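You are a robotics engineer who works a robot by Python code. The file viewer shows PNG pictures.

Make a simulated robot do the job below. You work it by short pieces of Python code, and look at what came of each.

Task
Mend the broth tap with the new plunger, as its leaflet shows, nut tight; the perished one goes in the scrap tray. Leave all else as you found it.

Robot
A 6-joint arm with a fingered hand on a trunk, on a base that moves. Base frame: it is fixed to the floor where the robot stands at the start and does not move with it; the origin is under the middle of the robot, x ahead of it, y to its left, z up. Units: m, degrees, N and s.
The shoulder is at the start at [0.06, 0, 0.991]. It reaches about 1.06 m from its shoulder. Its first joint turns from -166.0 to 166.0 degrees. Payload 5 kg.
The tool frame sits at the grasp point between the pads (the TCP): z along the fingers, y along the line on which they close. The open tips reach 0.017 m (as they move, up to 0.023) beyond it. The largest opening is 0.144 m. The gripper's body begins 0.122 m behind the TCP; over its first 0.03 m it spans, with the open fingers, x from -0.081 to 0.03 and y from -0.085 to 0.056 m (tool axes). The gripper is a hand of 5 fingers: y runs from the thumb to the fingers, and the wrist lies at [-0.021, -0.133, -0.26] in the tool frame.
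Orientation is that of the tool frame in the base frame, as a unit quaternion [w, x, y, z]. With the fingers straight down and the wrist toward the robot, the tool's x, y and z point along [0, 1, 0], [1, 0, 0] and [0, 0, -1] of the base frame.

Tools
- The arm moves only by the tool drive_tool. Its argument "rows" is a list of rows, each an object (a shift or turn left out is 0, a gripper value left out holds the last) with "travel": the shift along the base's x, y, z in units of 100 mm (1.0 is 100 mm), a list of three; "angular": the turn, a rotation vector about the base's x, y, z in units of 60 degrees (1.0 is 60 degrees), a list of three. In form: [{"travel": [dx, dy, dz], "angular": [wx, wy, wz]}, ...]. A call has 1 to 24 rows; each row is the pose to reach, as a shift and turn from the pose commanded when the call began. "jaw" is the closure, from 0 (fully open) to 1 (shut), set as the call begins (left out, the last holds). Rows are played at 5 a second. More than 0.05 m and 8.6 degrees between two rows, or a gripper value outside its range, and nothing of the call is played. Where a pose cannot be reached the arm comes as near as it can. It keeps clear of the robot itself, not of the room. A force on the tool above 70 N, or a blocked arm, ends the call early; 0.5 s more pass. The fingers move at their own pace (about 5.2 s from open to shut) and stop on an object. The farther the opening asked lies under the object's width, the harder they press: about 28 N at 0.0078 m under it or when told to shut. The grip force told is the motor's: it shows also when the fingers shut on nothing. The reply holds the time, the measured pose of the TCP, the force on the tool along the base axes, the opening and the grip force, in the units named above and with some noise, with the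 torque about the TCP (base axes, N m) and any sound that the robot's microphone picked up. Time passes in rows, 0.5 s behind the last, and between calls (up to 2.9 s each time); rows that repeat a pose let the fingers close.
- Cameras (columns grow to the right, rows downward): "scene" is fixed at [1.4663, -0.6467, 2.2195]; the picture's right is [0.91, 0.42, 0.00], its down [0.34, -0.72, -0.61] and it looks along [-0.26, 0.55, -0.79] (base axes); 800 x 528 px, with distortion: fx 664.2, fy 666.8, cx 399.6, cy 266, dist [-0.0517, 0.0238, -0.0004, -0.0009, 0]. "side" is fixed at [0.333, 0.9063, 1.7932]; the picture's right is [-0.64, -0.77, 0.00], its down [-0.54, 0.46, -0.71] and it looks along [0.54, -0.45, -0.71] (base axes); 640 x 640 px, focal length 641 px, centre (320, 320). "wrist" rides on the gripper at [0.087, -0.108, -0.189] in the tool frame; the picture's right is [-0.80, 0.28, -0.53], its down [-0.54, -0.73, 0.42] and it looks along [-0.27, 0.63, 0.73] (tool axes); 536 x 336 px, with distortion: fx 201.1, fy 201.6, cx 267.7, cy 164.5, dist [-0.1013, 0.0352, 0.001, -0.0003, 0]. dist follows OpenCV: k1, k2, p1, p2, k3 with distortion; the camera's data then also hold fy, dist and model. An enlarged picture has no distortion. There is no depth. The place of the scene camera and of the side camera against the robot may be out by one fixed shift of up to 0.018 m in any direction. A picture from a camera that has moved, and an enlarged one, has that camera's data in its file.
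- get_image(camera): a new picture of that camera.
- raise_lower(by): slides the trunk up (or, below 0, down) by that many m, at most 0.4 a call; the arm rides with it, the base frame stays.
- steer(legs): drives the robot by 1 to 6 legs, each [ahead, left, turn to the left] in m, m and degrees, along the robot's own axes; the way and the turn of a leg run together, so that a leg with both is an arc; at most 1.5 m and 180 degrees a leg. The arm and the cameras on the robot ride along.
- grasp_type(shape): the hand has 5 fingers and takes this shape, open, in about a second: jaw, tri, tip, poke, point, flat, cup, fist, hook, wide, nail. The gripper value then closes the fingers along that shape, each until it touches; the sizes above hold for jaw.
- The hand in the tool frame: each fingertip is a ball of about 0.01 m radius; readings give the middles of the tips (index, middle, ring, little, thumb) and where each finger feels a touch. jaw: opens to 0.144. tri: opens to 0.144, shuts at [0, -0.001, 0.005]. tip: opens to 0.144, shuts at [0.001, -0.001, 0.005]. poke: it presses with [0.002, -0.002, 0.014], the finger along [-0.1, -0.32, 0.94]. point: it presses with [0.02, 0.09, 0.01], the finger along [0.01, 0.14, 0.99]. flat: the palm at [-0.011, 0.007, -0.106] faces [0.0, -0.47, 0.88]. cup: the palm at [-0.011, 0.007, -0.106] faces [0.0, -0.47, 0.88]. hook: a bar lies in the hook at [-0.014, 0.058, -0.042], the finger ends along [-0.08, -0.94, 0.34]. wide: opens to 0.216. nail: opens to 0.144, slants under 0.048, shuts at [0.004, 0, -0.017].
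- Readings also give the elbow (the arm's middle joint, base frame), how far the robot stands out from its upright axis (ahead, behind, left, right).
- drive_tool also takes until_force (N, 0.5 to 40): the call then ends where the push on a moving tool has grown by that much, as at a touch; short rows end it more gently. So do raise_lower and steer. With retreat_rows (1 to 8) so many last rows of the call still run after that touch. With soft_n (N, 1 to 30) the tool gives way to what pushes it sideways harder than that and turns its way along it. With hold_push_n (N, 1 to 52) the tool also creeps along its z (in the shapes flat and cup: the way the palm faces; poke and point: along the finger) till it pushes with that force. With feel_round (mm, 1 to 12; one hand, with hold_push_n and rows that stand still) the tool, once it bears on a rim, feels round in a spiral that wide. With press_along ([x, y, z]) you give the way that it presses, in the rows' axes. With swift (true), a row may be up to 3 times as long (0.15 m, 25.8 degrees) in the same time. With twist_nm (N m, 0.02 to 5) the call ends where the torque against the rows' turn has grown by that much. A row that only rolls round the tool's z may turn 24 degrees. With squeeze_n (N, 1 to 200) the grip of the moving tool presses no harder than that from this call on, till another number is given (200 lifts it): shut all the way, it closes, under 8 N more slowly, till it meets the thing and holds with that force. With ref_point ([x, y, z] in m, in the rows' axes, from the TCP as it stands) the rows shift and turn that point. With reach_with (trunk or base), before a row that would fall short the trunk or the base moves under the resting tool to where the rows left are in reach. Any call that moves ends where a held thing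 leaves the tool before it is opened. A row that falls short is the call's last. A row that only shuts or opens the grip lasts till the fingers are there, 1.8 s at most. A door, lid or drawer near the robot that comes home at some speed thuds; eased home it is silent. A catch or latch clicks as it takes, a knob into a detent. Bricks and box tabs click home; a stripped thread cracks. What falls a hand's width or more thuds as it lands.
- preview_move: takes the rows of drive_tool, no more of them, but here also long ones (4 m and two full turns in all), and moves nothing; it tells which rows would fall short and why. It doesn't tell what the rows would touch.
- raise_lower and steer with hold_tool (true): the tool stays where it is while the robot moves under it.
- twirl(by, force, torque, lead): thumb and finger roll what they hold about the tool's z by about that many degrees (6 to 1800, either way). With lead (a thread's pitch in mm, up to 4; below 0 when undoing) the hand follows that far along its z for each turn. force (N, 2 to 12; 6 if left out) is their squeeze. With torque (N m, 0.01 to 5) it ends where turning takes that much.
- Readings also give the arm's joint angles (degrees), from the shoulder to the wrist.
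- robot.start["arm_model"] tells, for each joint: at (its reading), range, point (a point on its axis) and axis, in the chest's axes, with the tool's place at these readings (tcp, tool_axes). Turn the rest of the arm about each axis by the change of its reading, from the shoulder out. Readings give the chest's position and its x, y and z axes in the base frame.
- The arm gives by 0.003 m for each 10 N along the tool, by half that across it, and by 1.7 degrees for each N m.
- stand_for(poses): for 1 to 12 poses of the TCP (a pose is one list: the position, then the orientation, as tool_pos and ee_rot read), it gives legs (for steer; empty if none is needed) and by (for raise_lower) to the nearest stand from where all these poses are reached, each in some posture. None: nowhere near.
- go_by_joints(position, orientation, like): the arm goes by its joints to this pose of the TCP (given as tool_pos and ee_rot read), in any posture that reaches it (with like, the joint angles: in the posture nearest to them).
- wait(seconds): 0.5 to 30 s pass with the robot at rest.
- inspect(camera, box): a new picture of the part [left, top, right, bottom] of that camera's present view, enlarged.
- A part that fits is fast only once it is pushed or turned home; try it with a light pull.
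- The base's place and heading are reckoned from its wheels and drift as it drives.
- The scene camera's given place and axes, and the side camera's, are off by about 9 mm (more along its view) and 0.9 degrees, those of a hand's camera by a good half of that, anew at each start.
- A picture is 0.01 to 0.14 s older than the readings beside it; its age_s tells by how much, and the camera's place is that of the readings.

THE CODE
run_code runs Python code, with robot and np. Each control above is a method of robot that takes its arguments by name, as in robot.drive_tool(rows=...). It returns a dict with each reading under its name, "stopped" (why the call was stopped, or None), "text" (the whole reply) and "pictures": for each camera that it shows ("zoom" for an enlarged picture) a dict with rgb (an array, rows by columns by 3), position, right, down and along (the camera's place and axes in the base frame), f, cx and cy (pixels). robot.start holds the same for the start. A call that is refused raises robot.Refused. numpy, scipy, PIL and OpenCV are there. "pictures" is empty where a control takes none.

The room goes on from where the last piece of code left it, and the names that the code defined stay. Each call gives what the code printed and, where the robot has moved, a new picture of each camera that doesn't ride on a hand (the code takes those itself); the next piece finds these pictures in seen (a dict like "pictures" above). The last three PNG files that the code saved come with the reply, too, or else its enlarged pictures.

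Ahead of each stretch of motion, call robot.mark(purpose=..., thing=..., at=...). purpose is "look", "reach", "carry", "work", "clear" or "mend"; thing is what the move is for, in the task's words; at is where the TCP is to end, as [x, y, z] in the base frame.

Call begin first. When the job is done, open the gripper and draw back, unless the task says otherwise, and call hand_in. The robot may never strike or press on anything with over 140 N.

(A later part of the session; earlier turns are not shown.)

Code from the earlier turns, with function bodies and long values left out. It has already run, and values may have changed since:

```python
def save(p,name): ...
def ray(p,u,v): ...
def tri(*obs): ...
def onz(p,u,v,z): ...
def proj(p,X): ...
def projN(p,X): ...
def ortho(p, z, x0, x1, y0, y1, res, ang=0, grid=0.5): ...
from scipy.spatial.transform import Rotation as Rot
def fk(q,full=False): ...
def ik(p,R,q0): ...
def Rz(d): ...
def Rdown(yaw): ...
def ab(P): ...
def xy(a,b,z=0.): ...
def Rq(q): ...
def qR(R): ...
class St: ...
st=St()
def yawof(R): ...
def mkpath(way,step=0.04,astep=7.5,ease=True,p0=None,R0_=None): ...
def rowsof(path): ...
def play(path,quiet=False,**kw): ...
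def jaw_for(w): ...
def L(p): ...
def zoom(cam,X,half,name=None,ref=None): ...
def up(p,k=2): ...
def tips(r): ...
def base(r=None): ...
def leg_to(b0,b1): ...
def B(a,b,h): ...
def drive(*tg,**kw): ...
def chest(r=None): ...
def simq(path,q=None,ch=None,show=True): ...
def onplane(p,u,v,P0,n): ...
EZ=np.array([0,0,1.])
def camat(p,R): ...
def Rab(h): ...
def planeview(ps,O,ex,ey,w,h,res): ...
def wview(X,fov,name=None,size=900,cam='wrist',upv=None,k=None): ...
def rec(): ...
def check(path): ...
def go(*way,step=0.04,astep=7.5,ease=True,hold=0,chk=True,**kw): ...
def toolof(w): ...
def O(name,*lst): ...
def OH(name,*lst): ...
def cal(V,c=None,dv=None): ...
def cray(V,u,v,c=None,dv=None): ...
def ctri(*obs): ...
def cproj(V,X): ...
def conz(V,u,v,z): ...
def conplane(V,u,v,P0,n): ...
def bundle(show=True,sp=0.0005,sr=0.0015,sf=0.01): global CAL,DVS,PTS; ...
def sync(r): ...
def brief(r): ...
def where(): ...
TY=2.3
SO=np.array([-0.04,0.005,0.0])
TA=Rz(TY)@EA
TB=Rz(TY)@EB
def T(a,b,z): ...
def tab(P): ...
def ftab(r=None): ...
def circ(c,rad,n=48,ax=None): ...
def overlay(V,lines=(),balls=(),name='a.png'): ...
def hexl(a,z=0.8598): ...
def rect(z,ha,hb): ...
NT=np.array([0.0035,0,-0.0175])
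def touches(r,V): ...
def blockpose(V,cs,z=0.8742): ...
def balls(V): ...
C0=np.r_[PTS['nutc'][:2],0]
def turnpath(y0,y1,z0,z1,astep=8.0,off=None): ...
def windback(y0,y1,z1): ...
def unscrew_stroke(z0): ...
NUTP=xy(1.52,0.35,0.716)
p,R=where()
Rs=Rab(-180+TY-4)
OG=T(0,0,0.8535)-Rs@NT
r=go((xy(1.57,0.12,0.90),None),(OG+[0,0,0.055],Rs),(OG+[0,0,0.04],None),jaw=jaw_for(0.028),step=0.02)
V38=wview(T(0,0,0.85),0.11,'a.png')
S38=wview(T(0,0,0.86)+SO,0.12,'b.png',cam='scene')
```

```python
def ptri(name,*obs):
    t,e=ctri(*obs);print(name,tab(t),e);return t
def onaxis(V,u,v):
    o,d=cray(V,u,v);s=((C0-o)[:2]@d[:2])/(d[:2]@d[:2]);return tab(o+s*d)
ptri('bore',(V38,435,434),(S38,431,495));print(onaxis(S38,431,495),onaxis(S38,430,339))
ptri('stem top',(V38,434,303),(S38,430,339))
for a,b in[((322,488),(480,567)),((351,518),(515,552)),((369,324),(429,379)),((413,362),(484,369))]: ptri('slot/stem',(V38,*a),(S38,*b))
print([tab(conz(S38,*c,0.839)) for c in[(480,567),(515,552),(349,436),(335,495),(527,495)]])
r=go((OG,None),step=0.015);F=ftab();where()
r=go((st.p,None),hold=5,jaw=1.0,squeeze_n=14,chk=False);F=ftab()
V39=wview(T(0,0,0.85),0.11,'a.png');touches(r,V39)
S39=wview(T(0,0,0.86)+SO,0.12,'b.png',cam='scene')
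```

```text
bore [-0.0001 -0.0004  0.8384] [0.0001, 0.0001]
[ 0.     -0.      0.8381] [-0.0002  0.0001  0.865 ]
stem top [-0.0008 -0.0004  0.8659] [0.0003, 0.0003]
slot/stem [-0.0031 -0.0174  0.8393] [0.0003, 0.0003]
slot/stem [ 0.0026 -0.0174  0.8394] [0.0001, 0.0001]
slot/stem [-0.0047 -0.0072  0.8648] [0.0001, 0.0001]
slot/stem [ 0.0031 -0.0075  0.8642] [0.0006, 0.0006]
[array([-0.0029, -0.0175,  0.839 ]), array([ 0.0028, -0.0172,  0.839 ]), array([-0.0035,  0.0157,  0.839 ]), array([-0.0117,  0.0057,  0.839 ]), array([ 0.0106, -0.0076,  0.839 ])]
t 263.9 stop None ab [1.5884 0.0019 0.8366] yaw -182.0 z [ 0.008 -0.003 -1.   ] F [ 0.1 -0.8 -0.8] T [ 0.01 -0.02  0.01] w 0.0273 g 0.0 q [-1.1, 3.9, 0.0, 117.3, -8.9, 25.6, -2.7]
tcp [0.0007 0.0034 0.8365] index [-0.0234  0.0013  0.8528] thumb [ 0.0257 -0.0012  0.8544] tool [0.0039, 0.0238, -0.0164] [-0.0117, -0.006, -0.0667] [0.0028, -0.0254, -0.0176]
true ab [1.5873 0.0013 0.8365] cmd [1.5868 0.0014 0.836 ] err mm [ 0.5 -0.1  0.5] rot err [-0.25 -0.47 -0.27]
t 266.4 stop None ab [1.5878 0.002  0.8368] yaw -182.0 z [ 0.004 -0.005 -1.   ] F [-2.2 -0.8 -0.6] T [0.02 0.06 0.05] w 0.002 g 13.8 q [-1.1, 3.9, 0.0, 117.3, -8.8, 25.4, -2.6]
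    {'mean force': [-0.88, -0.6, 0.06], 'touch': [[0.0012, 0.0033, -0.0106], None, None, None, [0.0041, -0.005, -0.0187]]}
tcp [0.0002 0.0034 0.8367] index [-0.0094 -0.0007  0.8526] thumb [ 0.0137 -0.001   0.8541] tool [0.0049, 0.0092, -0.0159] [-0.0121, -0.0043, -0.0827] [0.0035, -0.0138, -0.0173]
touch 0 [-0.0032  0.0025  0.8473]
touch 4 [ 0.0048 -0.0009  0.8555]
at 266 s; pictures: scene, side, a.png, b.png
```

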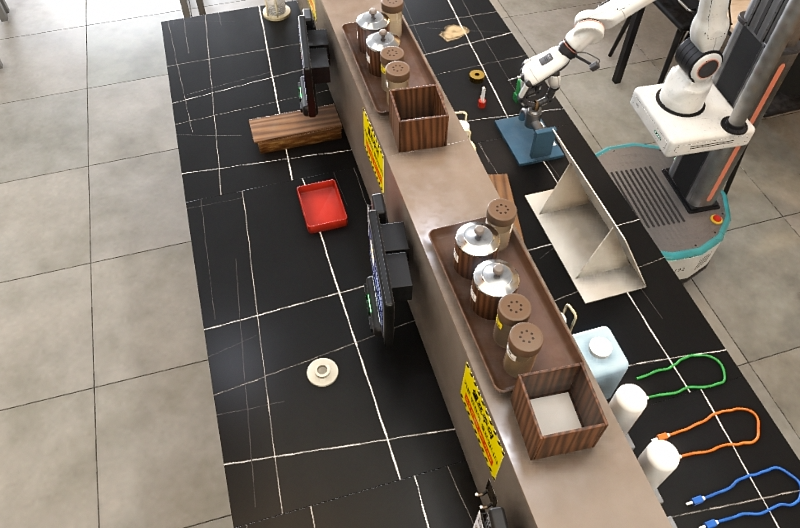

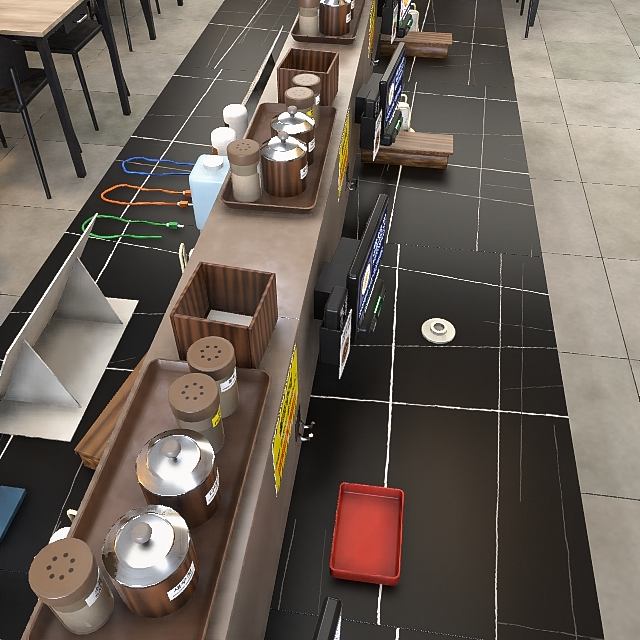

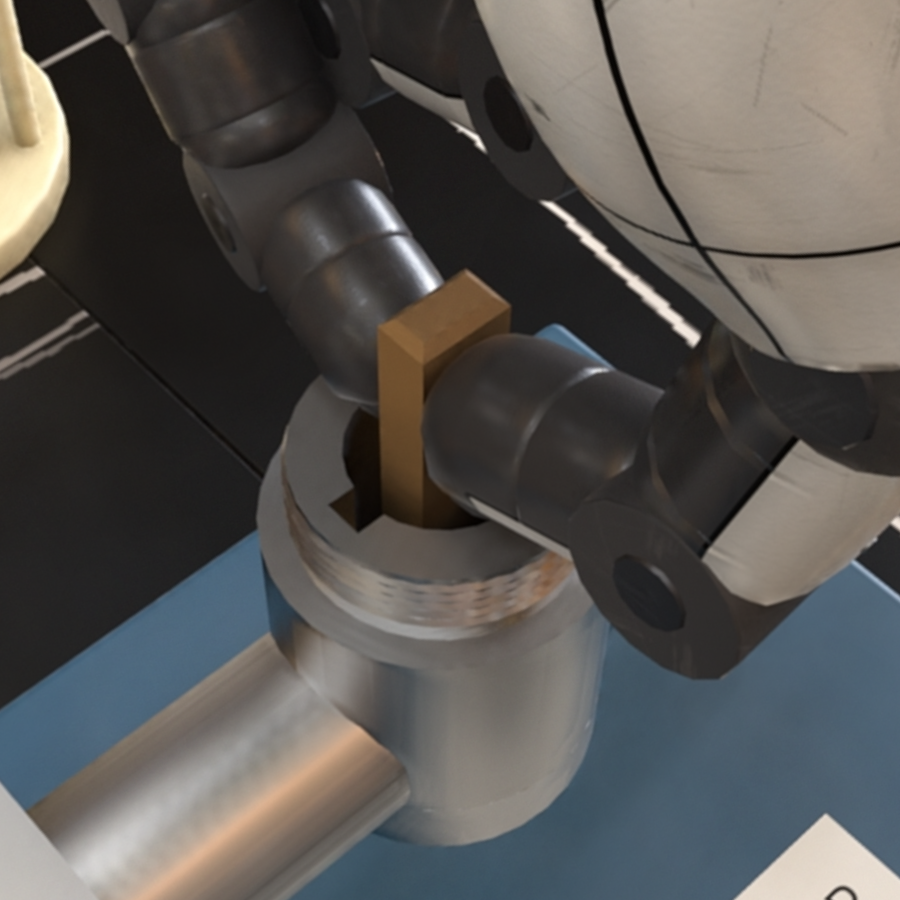

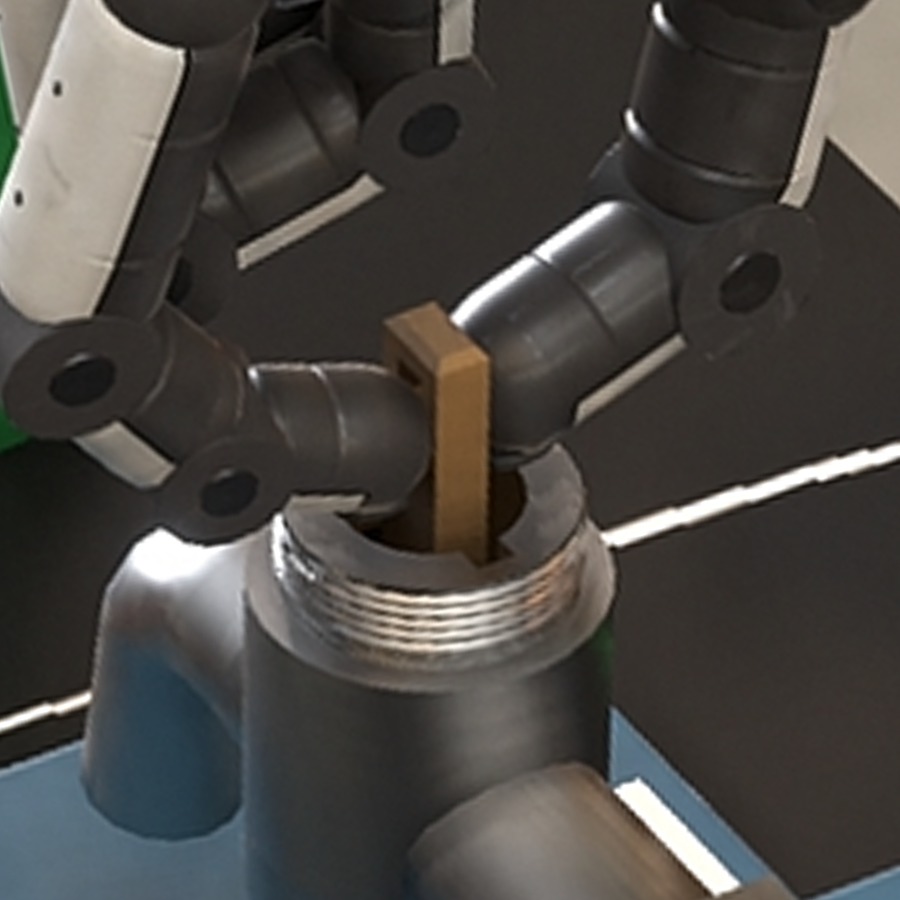

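```python
robot.mark(purpose='work',thing='perished plunger',at=L(st.p+[0,0,0.07]))
r=go((st.p+[0,0,0.07]-0.0007*TA,None),step=0.008,ease=False,until_force=12);F=ftab();where()
V40=wview(T(0,0,0.87),0.12,'a.png');touches(r,V40)
S40=wview(T(0,0,0.875)+SO,0.13,'b.png',cam='scene')
```

```text
t 269.6 stop None ab [1.5883 0.0019 0.9061] yaw -182.0 z [ 0.006 -0.004 -1.   ] F [ 0.1 -0.2  0.1] T [-0.01  0.02  0.  ] w 0.0021 g 14.1 q [-1.1, -0.1, 0.0, 111.4, -11.3, 37.1, -6.4]
    {'touch': [[0.0032, 0.0024, -0.0146], None, None, None, [0.0036, -0.0053, -0.0161]]}
tcp [0.0009 0.0047 0.9076] index [-0.0087  0.0006  0.9235] thumb [0.0143 0.0002 0.925 ] tool [0.0049, 0.0092, -0.0159] [-0.0126, -0.0033, -0.0837] [0.0035, -0.0138, -0.0173]
true ab [1.5874 0.0027 0.9076] cmd [1.5861 0.0014 0.906 ] err mm [1.3 1.3 1.6] rot err [-0.19 -0.32 -0.27]
touch 0 [-0.0018  0.0017  0.9222]
touch 4 [0.0058 0.0008 0.9238]
at 270 s; pictures: scene, side, a.png, b.png
```

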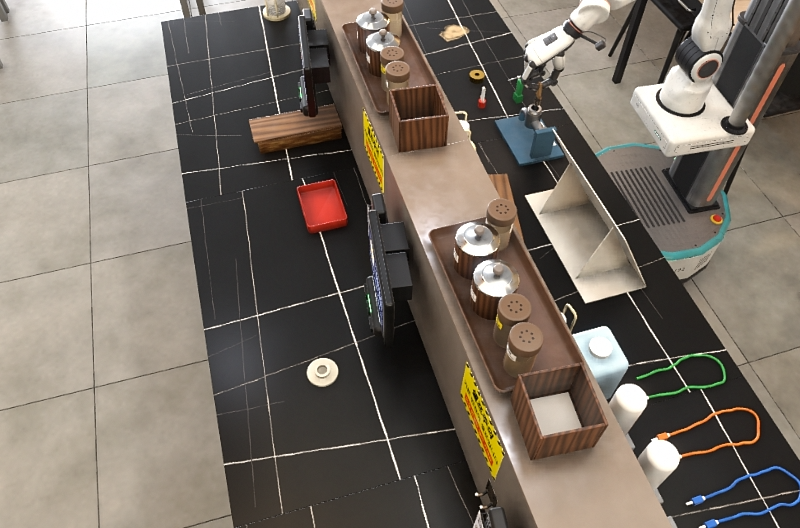

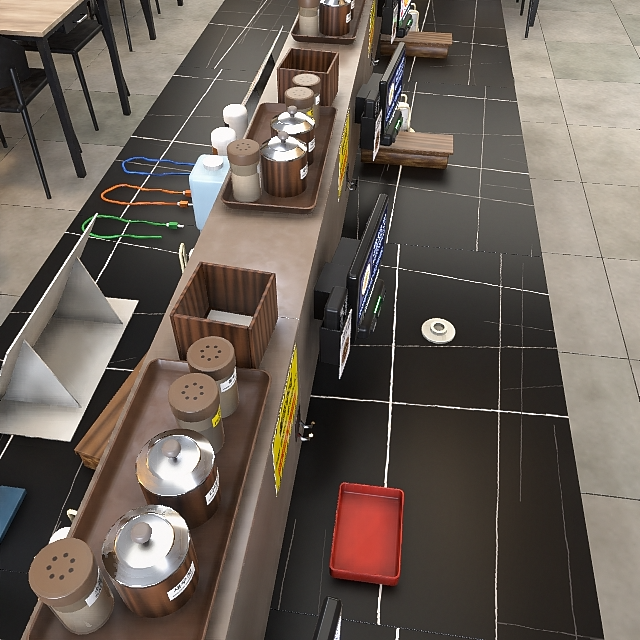

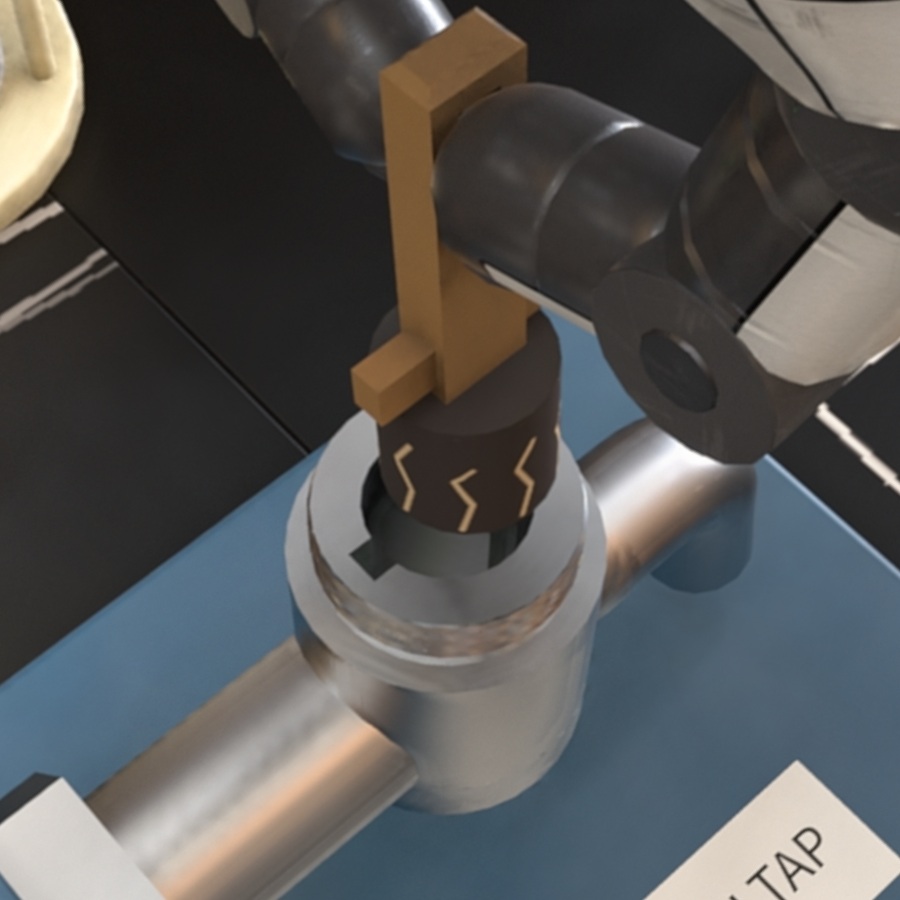

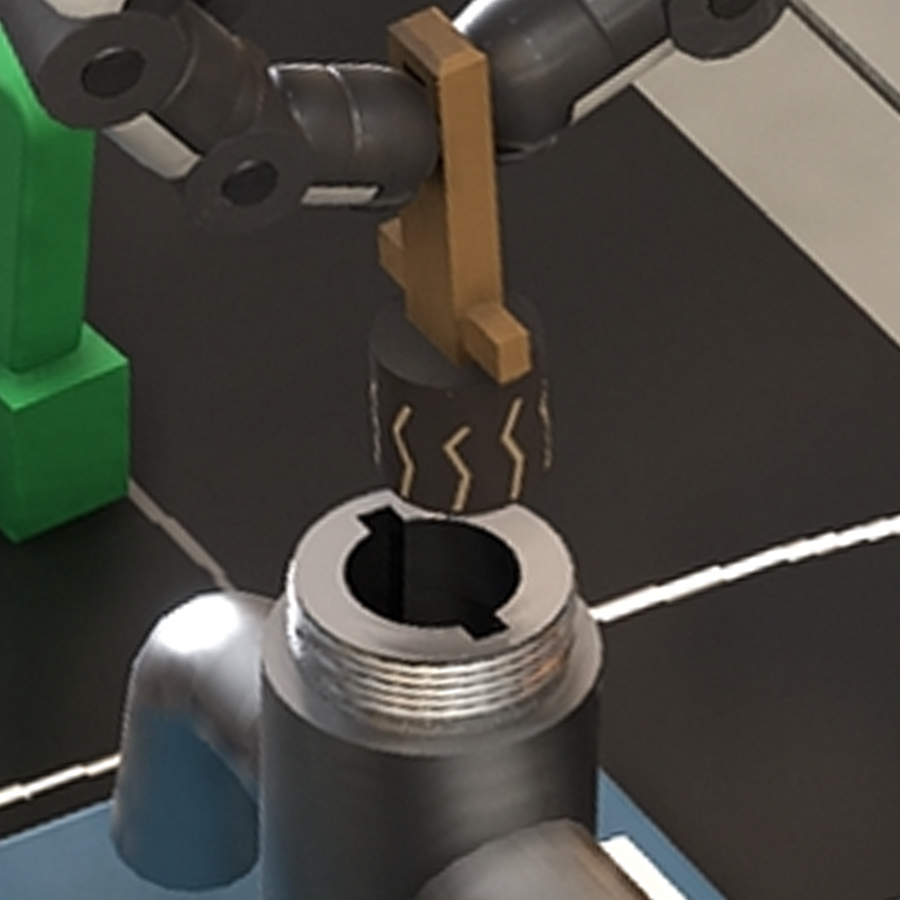

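```python
def Rx(d): return Rot.from_euler('x',d,degrees=True).as_matrix()
OLDP=xy(1.64,0.47,0.7497);Ro=Rab(-205)@Rx(-3.5);print(ab(Ro[:,2]))
robot.mark(purpose='carry',thing='perished plunger',at=L(OLDP))
r=go((xy(1.615,0.28,0.90),Rab(-195)),(xy(1.64,0.45,0.84),Ro),(OLDP+[0,0,0.05],None),(OLDP+[0,0,0.010],None));where()
r=go((OLDP+[0,0,-0.012],None),step=0.002,ease=False,until_force=2.5);p,R=where();print(r['fingertips'])
st.p=np.r_[OLDP[:2],p[2]];st.R=Ro;OLD_T=(p,R)
V41=wview(st.p-0.015*EZ,0.12,'a.png')
S41=wview(st.p-0.015*EZ+SO,0.16,'b.png',cam='scene')
```

```text
[-0.0553  0.0258 -0.9981]
t 273.6 stop None ab [1.6398 0.4696 0.7591] yaw -204.8 z [-0.051  0.02  -0.998] F [0.  0.5 0.2] T [-0.01  0.02  0.  ] w 0.002 g 14.3 q [46.5, 27.3, 0.0, 98.7, 37.5, 24.9, -65.7]
    {'touch': [[0.0027, 0.0035, -0.0143], None, None, None, [0.0032, -0.0059, -0.0161]]}
true ab [1.64   0.4697 0.7608] cmd [1.64   0.47   0.7597] err mm [-0.  -0.3  1.1] rot err [-0.28 -0.12  0.29]
t 275.6 stop stopped in row 7: the force on the tool changed by as much as was asked; the commanded pose now lies on the row's line, as far along as the tool got ab [1.6418 0.4691 0.7497] yaw -204.8 z [-0.051  0.02  -0.998] F [0.2 0.2 1.7] T [-0.01 -0.01  0.02] w 0.0021 g 14.4 q [46.5, 28.1, 0.0, 99.1, 39.7, 24.0, -67.6]
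    {'touch': [[0.0032, 0.0019, -0.0142], None, None, None, [0.0027, -0.0063, -0.0152]], 'stopped in row 7': "the force on the tool changed by as much as was asked; the commanded pose now lies on the row's line, as far along as the tool got"}
true ab [1.6396 0.4692 0.7503] cmd [1.6418 0.4691 0.7497] err mm [-2.2  0.   0.6] rot err [0.02 0.05 0.03]
[[0.0049, 0.0092, -0.0159], [-0.0126, -0.0033, -0.0837], [-0.0365, -0.0063, -0.0924], [-0.0538, -0.0083, -0.1001], [0.0036, -0.0144, -0.018]]
at 276 s; pictures: scene, side, a.png, b.png
```

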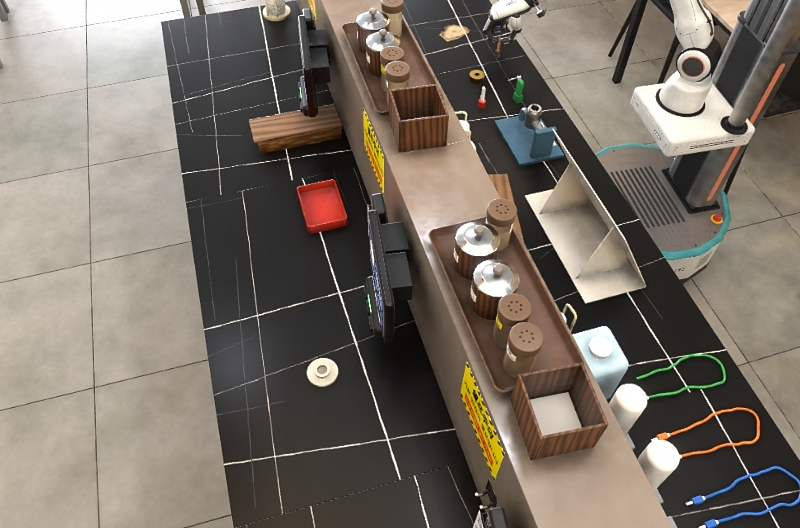

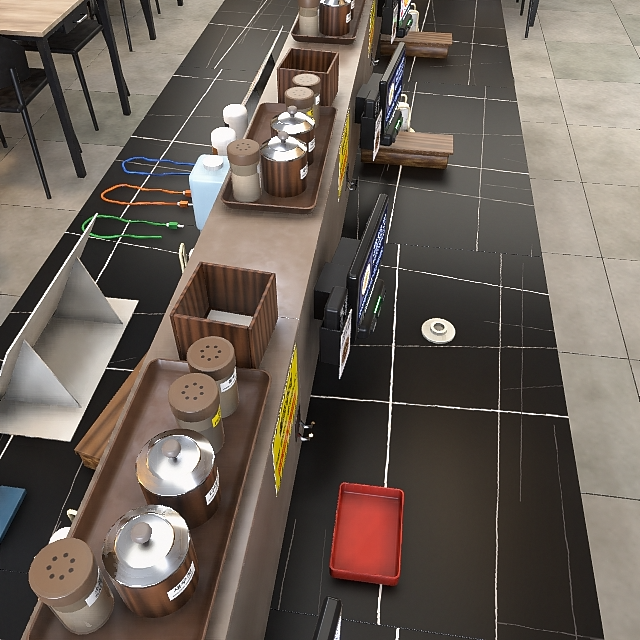

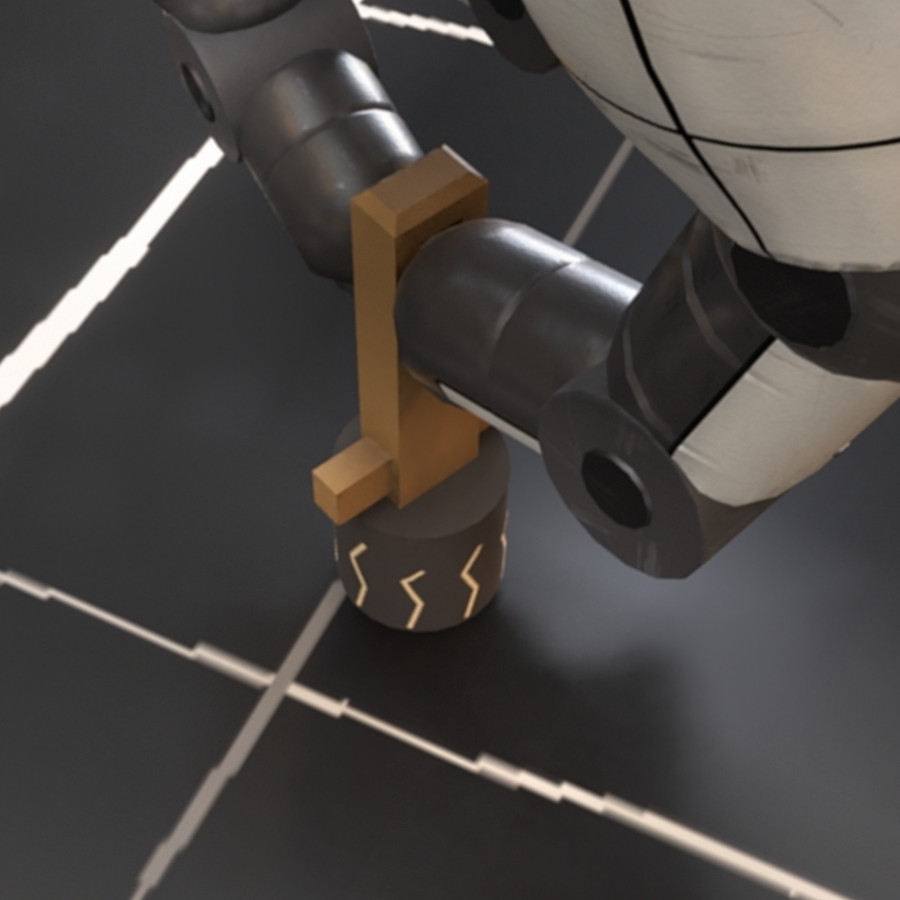

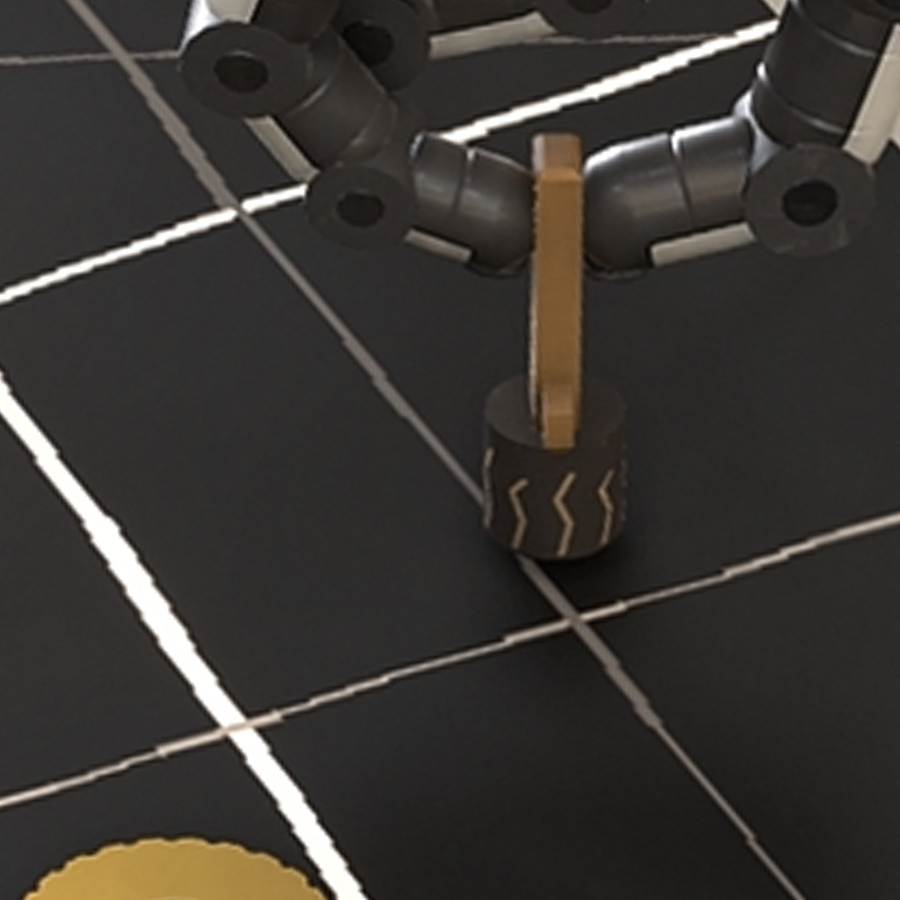

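```python
robot.mark(purpose='clear',thing='perished plunger',at=L(st.p+[0,0,0.06]))
r=go((st.p,None),hold=1,jaw=jaw_for(0.028),chk=False);print(r['fingertips'])
V42=wview(st.p-0.015*EZ,0.12,'a.png')
S42=wview(st.p-0.015*EZ+SO,0.16,cam='scene')
NC=(PTS['n+-']+PTS['n-+'])/2;print(ab(NC),ab(PTS['n++']),ab(PTS['n-+']))
GP=np.array([0.0035,-0.0012,-0.0165])
Rn=Rab(-185.5)@Rx(-3.5);NG=np.r_[NC[:2],0.7668]-Rn@GP
robot.mark(purpose='reach',thing='new plunger',at=L(NG))
r=go((st.p+[0,0,0.05],None),(xy(1.58,0.38,0.83),None),(NG+[0,0,0.075],Rn),(NG+[0,0,0.04],None));where()
r=go((NG,None),step=0.015);where();print(r['fingertips'])
V43=wview(st.p-0.005*EZ,0.12)
S43=wview(st.p-0.005*EZ+SO,0.14,cam='scene')
overlay(V43,[[NC-0.08*EZ,NC]],balls(V43),'b.png');overlay(S43,[[NC-0.08*EZ,NC]],balls(V43),'c.png')
```

```text
t 277.2 stop None ab [1.6417 0.4692 0.7495] yaw -204.8 z [-0.051  0.02  -0.998] F [-0.5 -0.7 -0.4] T [ 0.04 -0.02  0.  ] w 0.0284 g 0.0 q [46.5, 28.2, 0.0, 99.0, 39.7, 24.0, -67.6]
    {'mean force': [-0.02, -0.01, 0.43]}
[[0.0031, 0.0251, -0.016], [-0.0112, -0.0052, -0.067], [-0.036, -0.0098, -0.0784], [-0.052, -0.0118, -0.0876], [0.0036, -0.0246, -0.0179]]
[1.4888 0.2019 0.7792] [1.4845 0.1947 0.78  ] [1.485  0.2092 0.7793]
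t 279.9 stop None ab [1.489  0.2048 0.791 ] yaw -185.8 z [-0.054  0.    -0.999] F [-0.4 -0.2 -0.2] T [0.01 0.   0.  ] w 0.0284 g 0.0 q [19.3, 25.1, 0.0, 97.4, 22.8, 23.8, -44.6]
true ab [1.488  0.2041 0.7908] cmd [1.4869 0.2056 0.7904] err mm [ 1.1 -1.6  0.4] rot err [-0.17 -0.29 -0.05]
t 281.9 stop None ab [1.4882 0.2061 0.7494] yaw -185.8 z [-0.056 -0.    -0.998] F [-0.3 -0.2  0. ] T [ 0.02 -0.01 -0.02] w 0.0284 g 0.0 q [19.4, 28.3, 0.0, 99.0, 32.1, 19.2, -52.0]
true ab [1.4881 0.2061 0.7497] cmd [1.4869 0.2056 0.7504] err mm [ 1.2  0.5 -0.7] rot err [-0.24 -0.21 -0.05]
[[0.0031, 0.0251, -0.016], [-0.0133, -0.0058, -0.0672], [-0.036, -0.0098, -0.0784], [-0.052, -0.0118, -0.0876], [0.0036, -0.0246, -0.0179]]
at 282 s; pictures: scene, side, a.png, b.png, c.png
```

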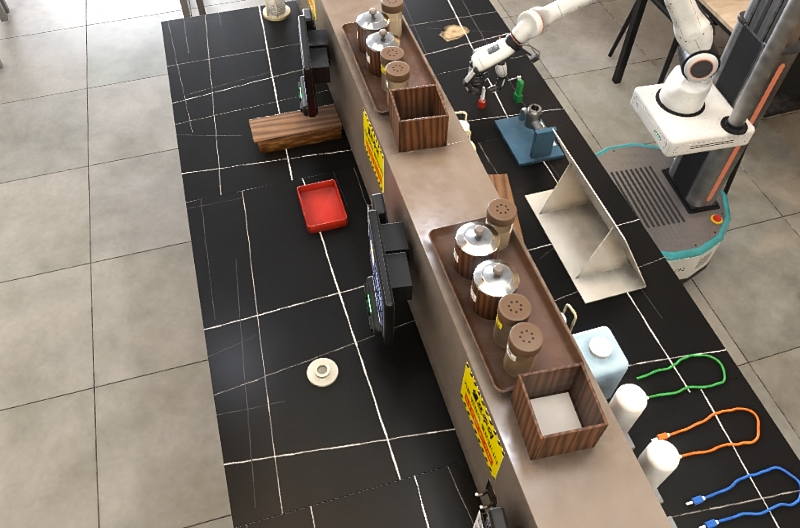

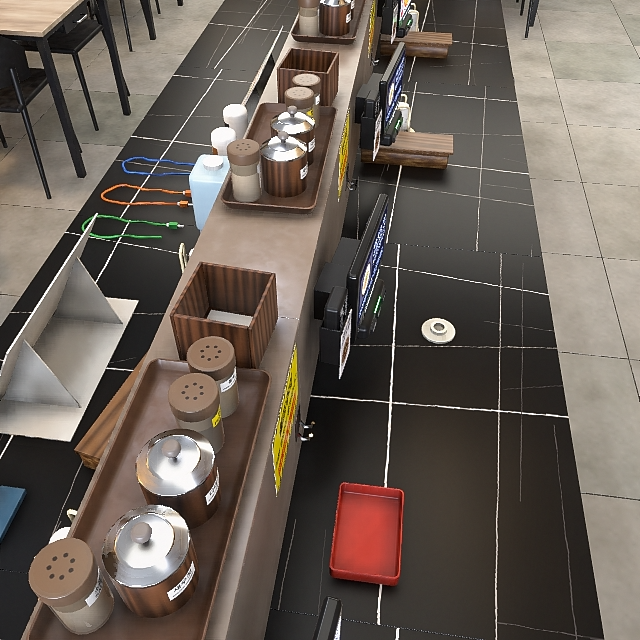

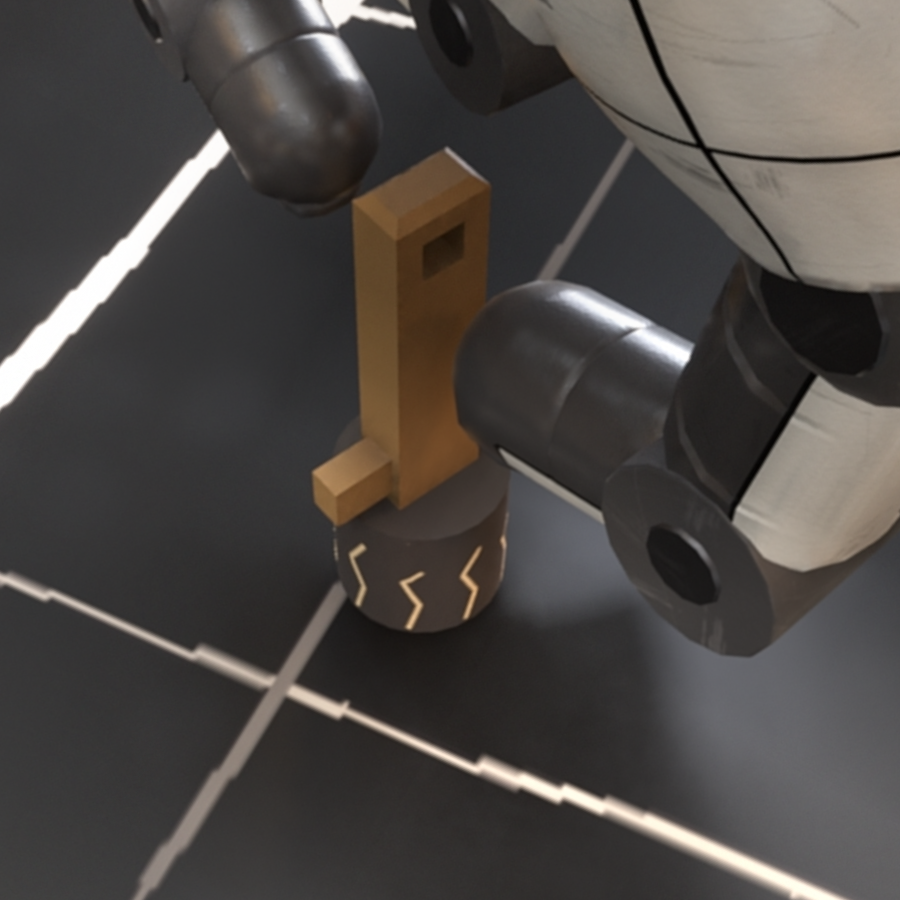

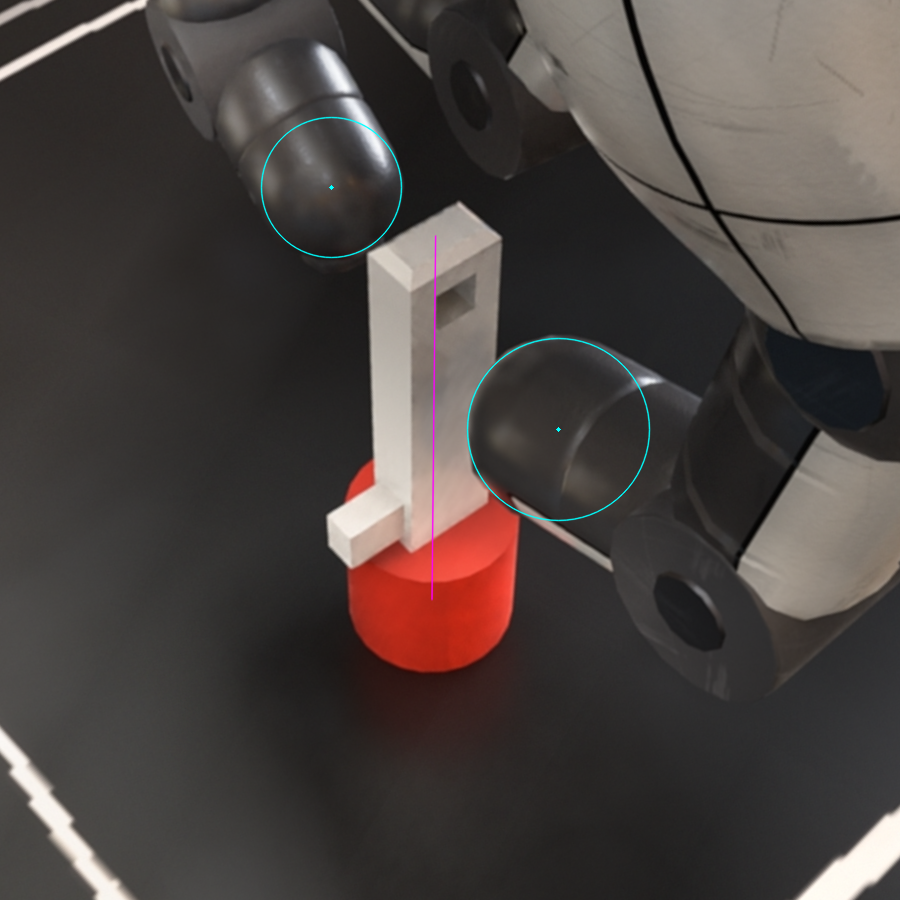

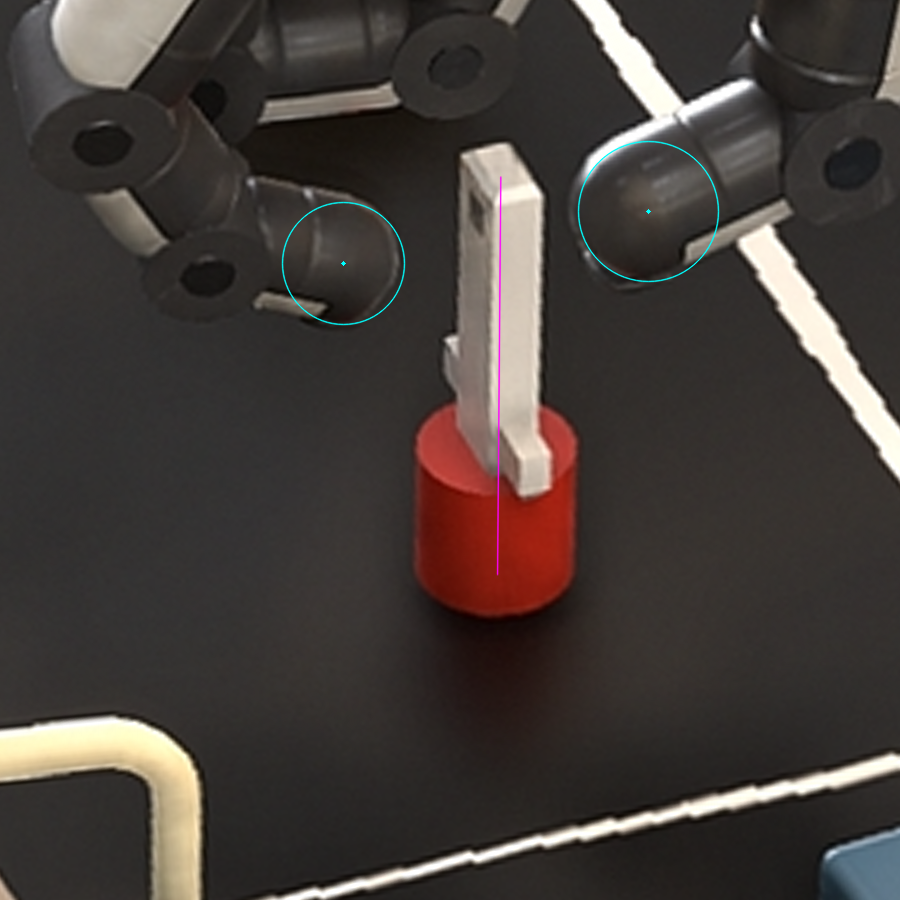

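```python
r=go((st.p,None),hold=5,jaw=1.0,squeeze_n=14,chk=False);print(r['fingertips'])
Ri=Rab(-181.7)@Rx(-3.5);IG=T(0,0,0.8535)-Ri@GP
robot.mark(purpose='carry',thing='new plunger',at=L(IG))
r=go((st.p+[0,0,0.03],None),(xy(1.50,0.18,0.87),None),(xy(1.55,0.08,0.915),None),(IG+[0,0,0.075],Ri),(IG+[0,0,0.062],None),step=0.03);F=ftab();where()
V44=wview(T(0,0,0.875),0.12,'a.png')
S44=wview(T(0,0,0.885)+SO,0.12,'b.png',cam='scene')
```

```text
t 284.6 stop None ab [1.4882 0.2061 0.7495] yaw -185.8 z [-0.056 -0.    -0.998] F [0.5 0.5 1. ] T [-0.    0.03 -0.01] w 0.002 g 13.8 q [19.4, 28.3, 0.0, 99.0, 32.1, 19.2, -52.0]
    {'mean force': [-0.12, 0.01, 0.25], 'touch': [[0.004, 0.002, -0.0142], None, None, None, [0.003, -0.006, -0.0179]]}
[[0.0052, 0.0089, -0.0161], [-0.0114, -0.0028, -0.0836], [-0.0363, -0.0068, -0.0916], [-0.0522, -0.0083, -0.0998], [0.0028, -0.0146, -0.018]]
t 287.7 stop None ab [1.5859 0.0007 0.8999] yaw -182.1 z [-0.054 -0.001 -0.999] F [-0.1  0.1  0.1] T [ 0.   -0.01  0.02] w 0.002 g 13.4 q [-1.3, -1.6, 0.0, 115.3, -10.3, 30.3, -3.8]
    {'touch': [[0.0047, 0.0018, -0.0149], None, None, None, [0.0035, -0.0063, -0.0147]]}
tcp [-0.0011  0.0026  0.9004] index [-0.0094 -0.002   0.9169] thumb [ 0.0143 -0.0013  0.9175] tool [0.0052, 0.0089, -0.0161] [-0.0114, -0.0028, -0.0836] [0.0028, -0.0146, -0.018]
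true ab [1.5855 0.0005 0.9004] cmd [1.5846 0.0015 0.8991] err mm [ 0.9 -1.   1.2] rot err [-0.15 -0.36 -0.15]
at 288 s; pictures: scene, side, a.png, b.png
```

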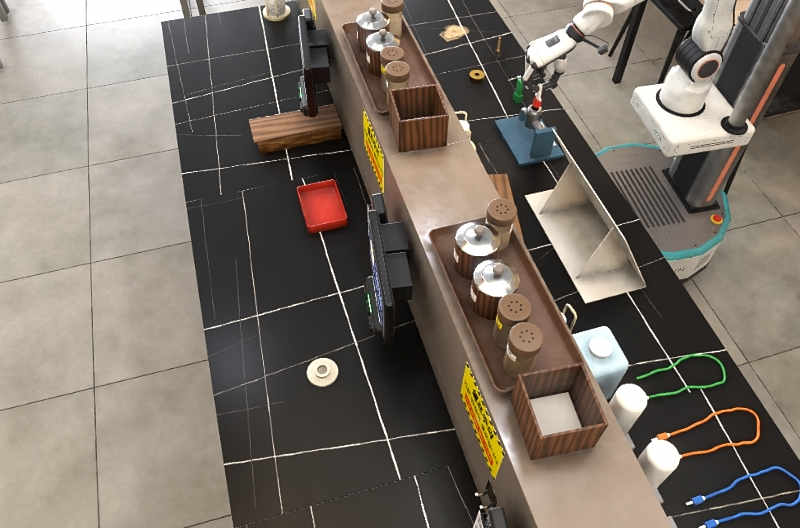

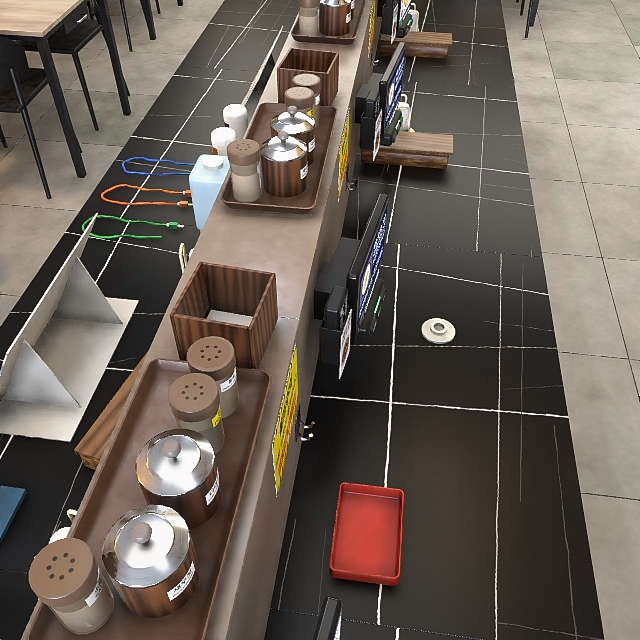

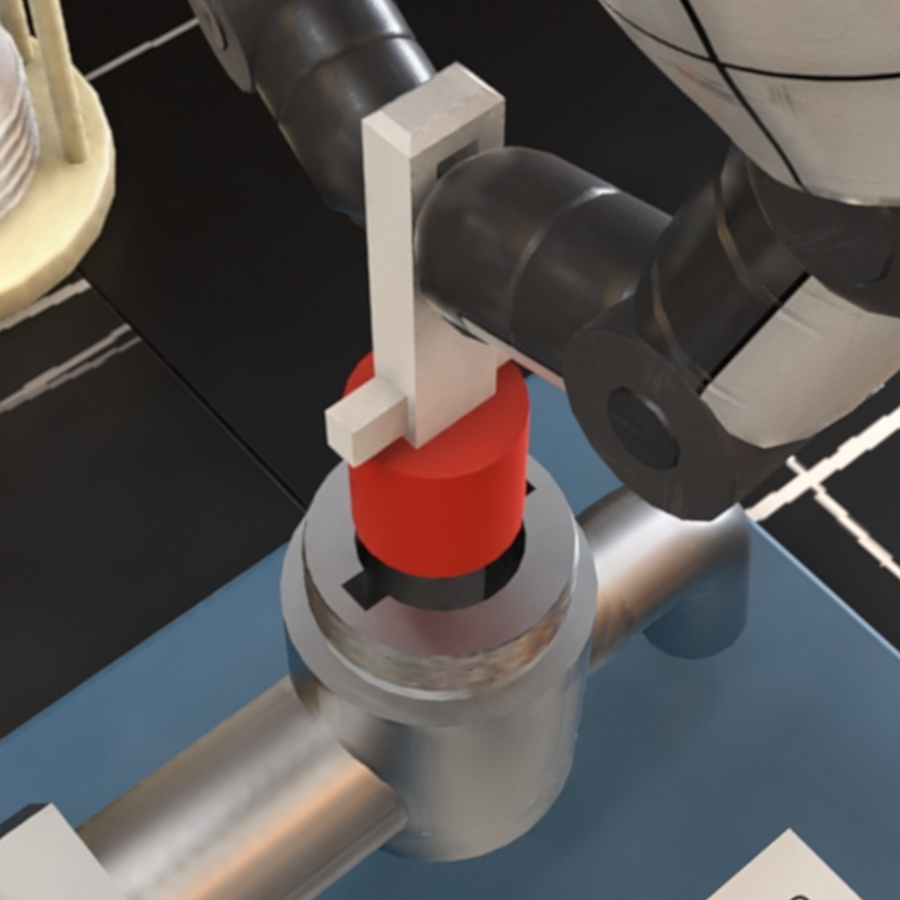

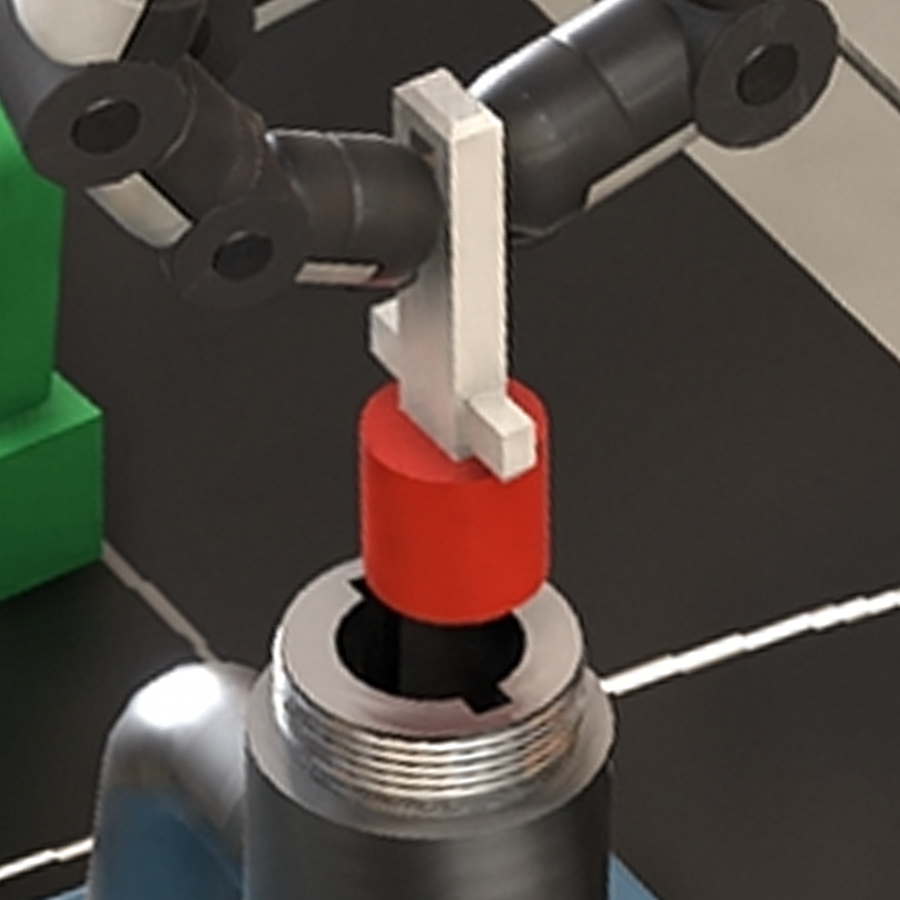

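```python
def vtri(*obs):
    A=[];b=[]
    for V,u,v in obs:
        o,d=cray(V,u,v);n=np.array([-d[1],d[0]]);n/=np.linalg.norm(n);A.append(n);b.append(n@o[:2])
    x=np.linalg.lstsq(np.array(A),np.array(b),rcond=None)[0];zs=[]
    for V,u,v in obs:
        o,d=cray(V,u,v);zs.append(o[2]+d[2]*((x-o[:2])@d[:2])/(d[:2]@d[:2]))
    return tab(np.r_[x,np.mean(zs)]),np.round(zs,4)
def edgeyaw(V,p1,p2,z):
    e=tab(conz(V,*p2,z))-tab(conz(V,*p1,z));return round((np.degrees(np.arctan2(e[1],e[0]))+45)%90-45,1),round(np.linalg.norm(e),4)
bore=vtri((V44,440.5,540),(S44,430.5,642));cb=vtri((V44,439.5,508),(S44,457,568));tp=vtri((V44,434,106),(S44,447,101))
print('bore',bore,'cup bottom',cb,'top',tp)
print('stem yaw wrist',edgeyaw(V44,(410,159),(506,98),0.928),edgeyaw(V44,(416,449),(497,394),0.877),'wing',edgeyaw(V44,(352,434),(406,398),0.885),'scene',edgeyaw(S44,(502,437),(371,308),0.885),edgeyaw(S44,(454,141),(393,88),0.928))
print('slots',edgeyaw(V44,(366,611),(537,488),0.839),edgeyaw(S44,(476,714),(349,582),0.839))
```

```text
bore (array([-0.    ,  0.0001,  0.8368]), array([0.8354, 0.8381])) cup bottom (array([ 0.0025, -0.0025,  0.8509]), array([0.8501, 0.8517])) top (array([ 0.0004, -0.0025,  0.9312]), array([0.9307, 0.9317]))
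stem yaw wrist (np.float64(1.2), np.float64(0.0145)) (np.float64(-0.2), np.float64(0.0142)) wing (np.float64(-0.1), np.float64(0.009)) scene (np.float64(0.9), np.float64(0.0331)) (np.float64(3.7), np.float64(0.0142))
slots (np.float64(0.1), np.float64(0.034)) (np.float64(0.1), np.float64(0.0333))
at 288 s; pictures: none, as the robot has not moved
```

```python
def adjust(pivot,d=(0,0,0),lean=(0,0),yaw=0):
    """rigid correction of the commanded pose about pivot (tap coords); lean = present tilt of the thing's up axis toward (+a,+b) in degrees, to be removed"""
    P=T(*pivot);w=np.radians(lean[1]*TA-lean[0]*TB+yaw*EZ);dR=Rot.from_rotvec(w).as_matrix()
    return P+dR@(st.p-P)+d[0]*TA+d[1]*TB+d[2]*EZ,dR@st.R
tg=adjust((0.0025,-0.0025,0.851),(-0.0025,0.0026,-0.008),lean=(-1.5,0),yaw=-0.7);print(ab(tg[1][:,2]))
r=go(tg,step=0.004,ease=False);where()
V45=wview(T(0,0,0.875),0.12,'a.png')
S45=wview(T(0,0,0.885)+SO,0.12,'b.png',cam='scene')
```

```text
[-0.0871  0.0017 -0.9962]
t 288.7 stop None ab [1.5846 0.0025 0.8908] yaw -182.5 z [-0.087 -0.004 -0.996] F [-0.2  0.6 -0.7] T [0.01 0.01 0.01] w 0.002 g 14.3 q [-1.0, -1.8, 0.0, 117.4, -9.8, 26.1, -1.7]
    {'touch': [[0.0036, 0.0024, -0.015], None, None, None, [0.0028, -0.006, -0.0148]]}
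true ab [1.5828 0.0021 0.8917] cmd [1.5833 0.0041 0.8912] err mm [-0.5 -2.   0.5] rot err [-0.27 -0.14 -0.01]
at 289 s; pictures: scene, side, a.png, b.png
```

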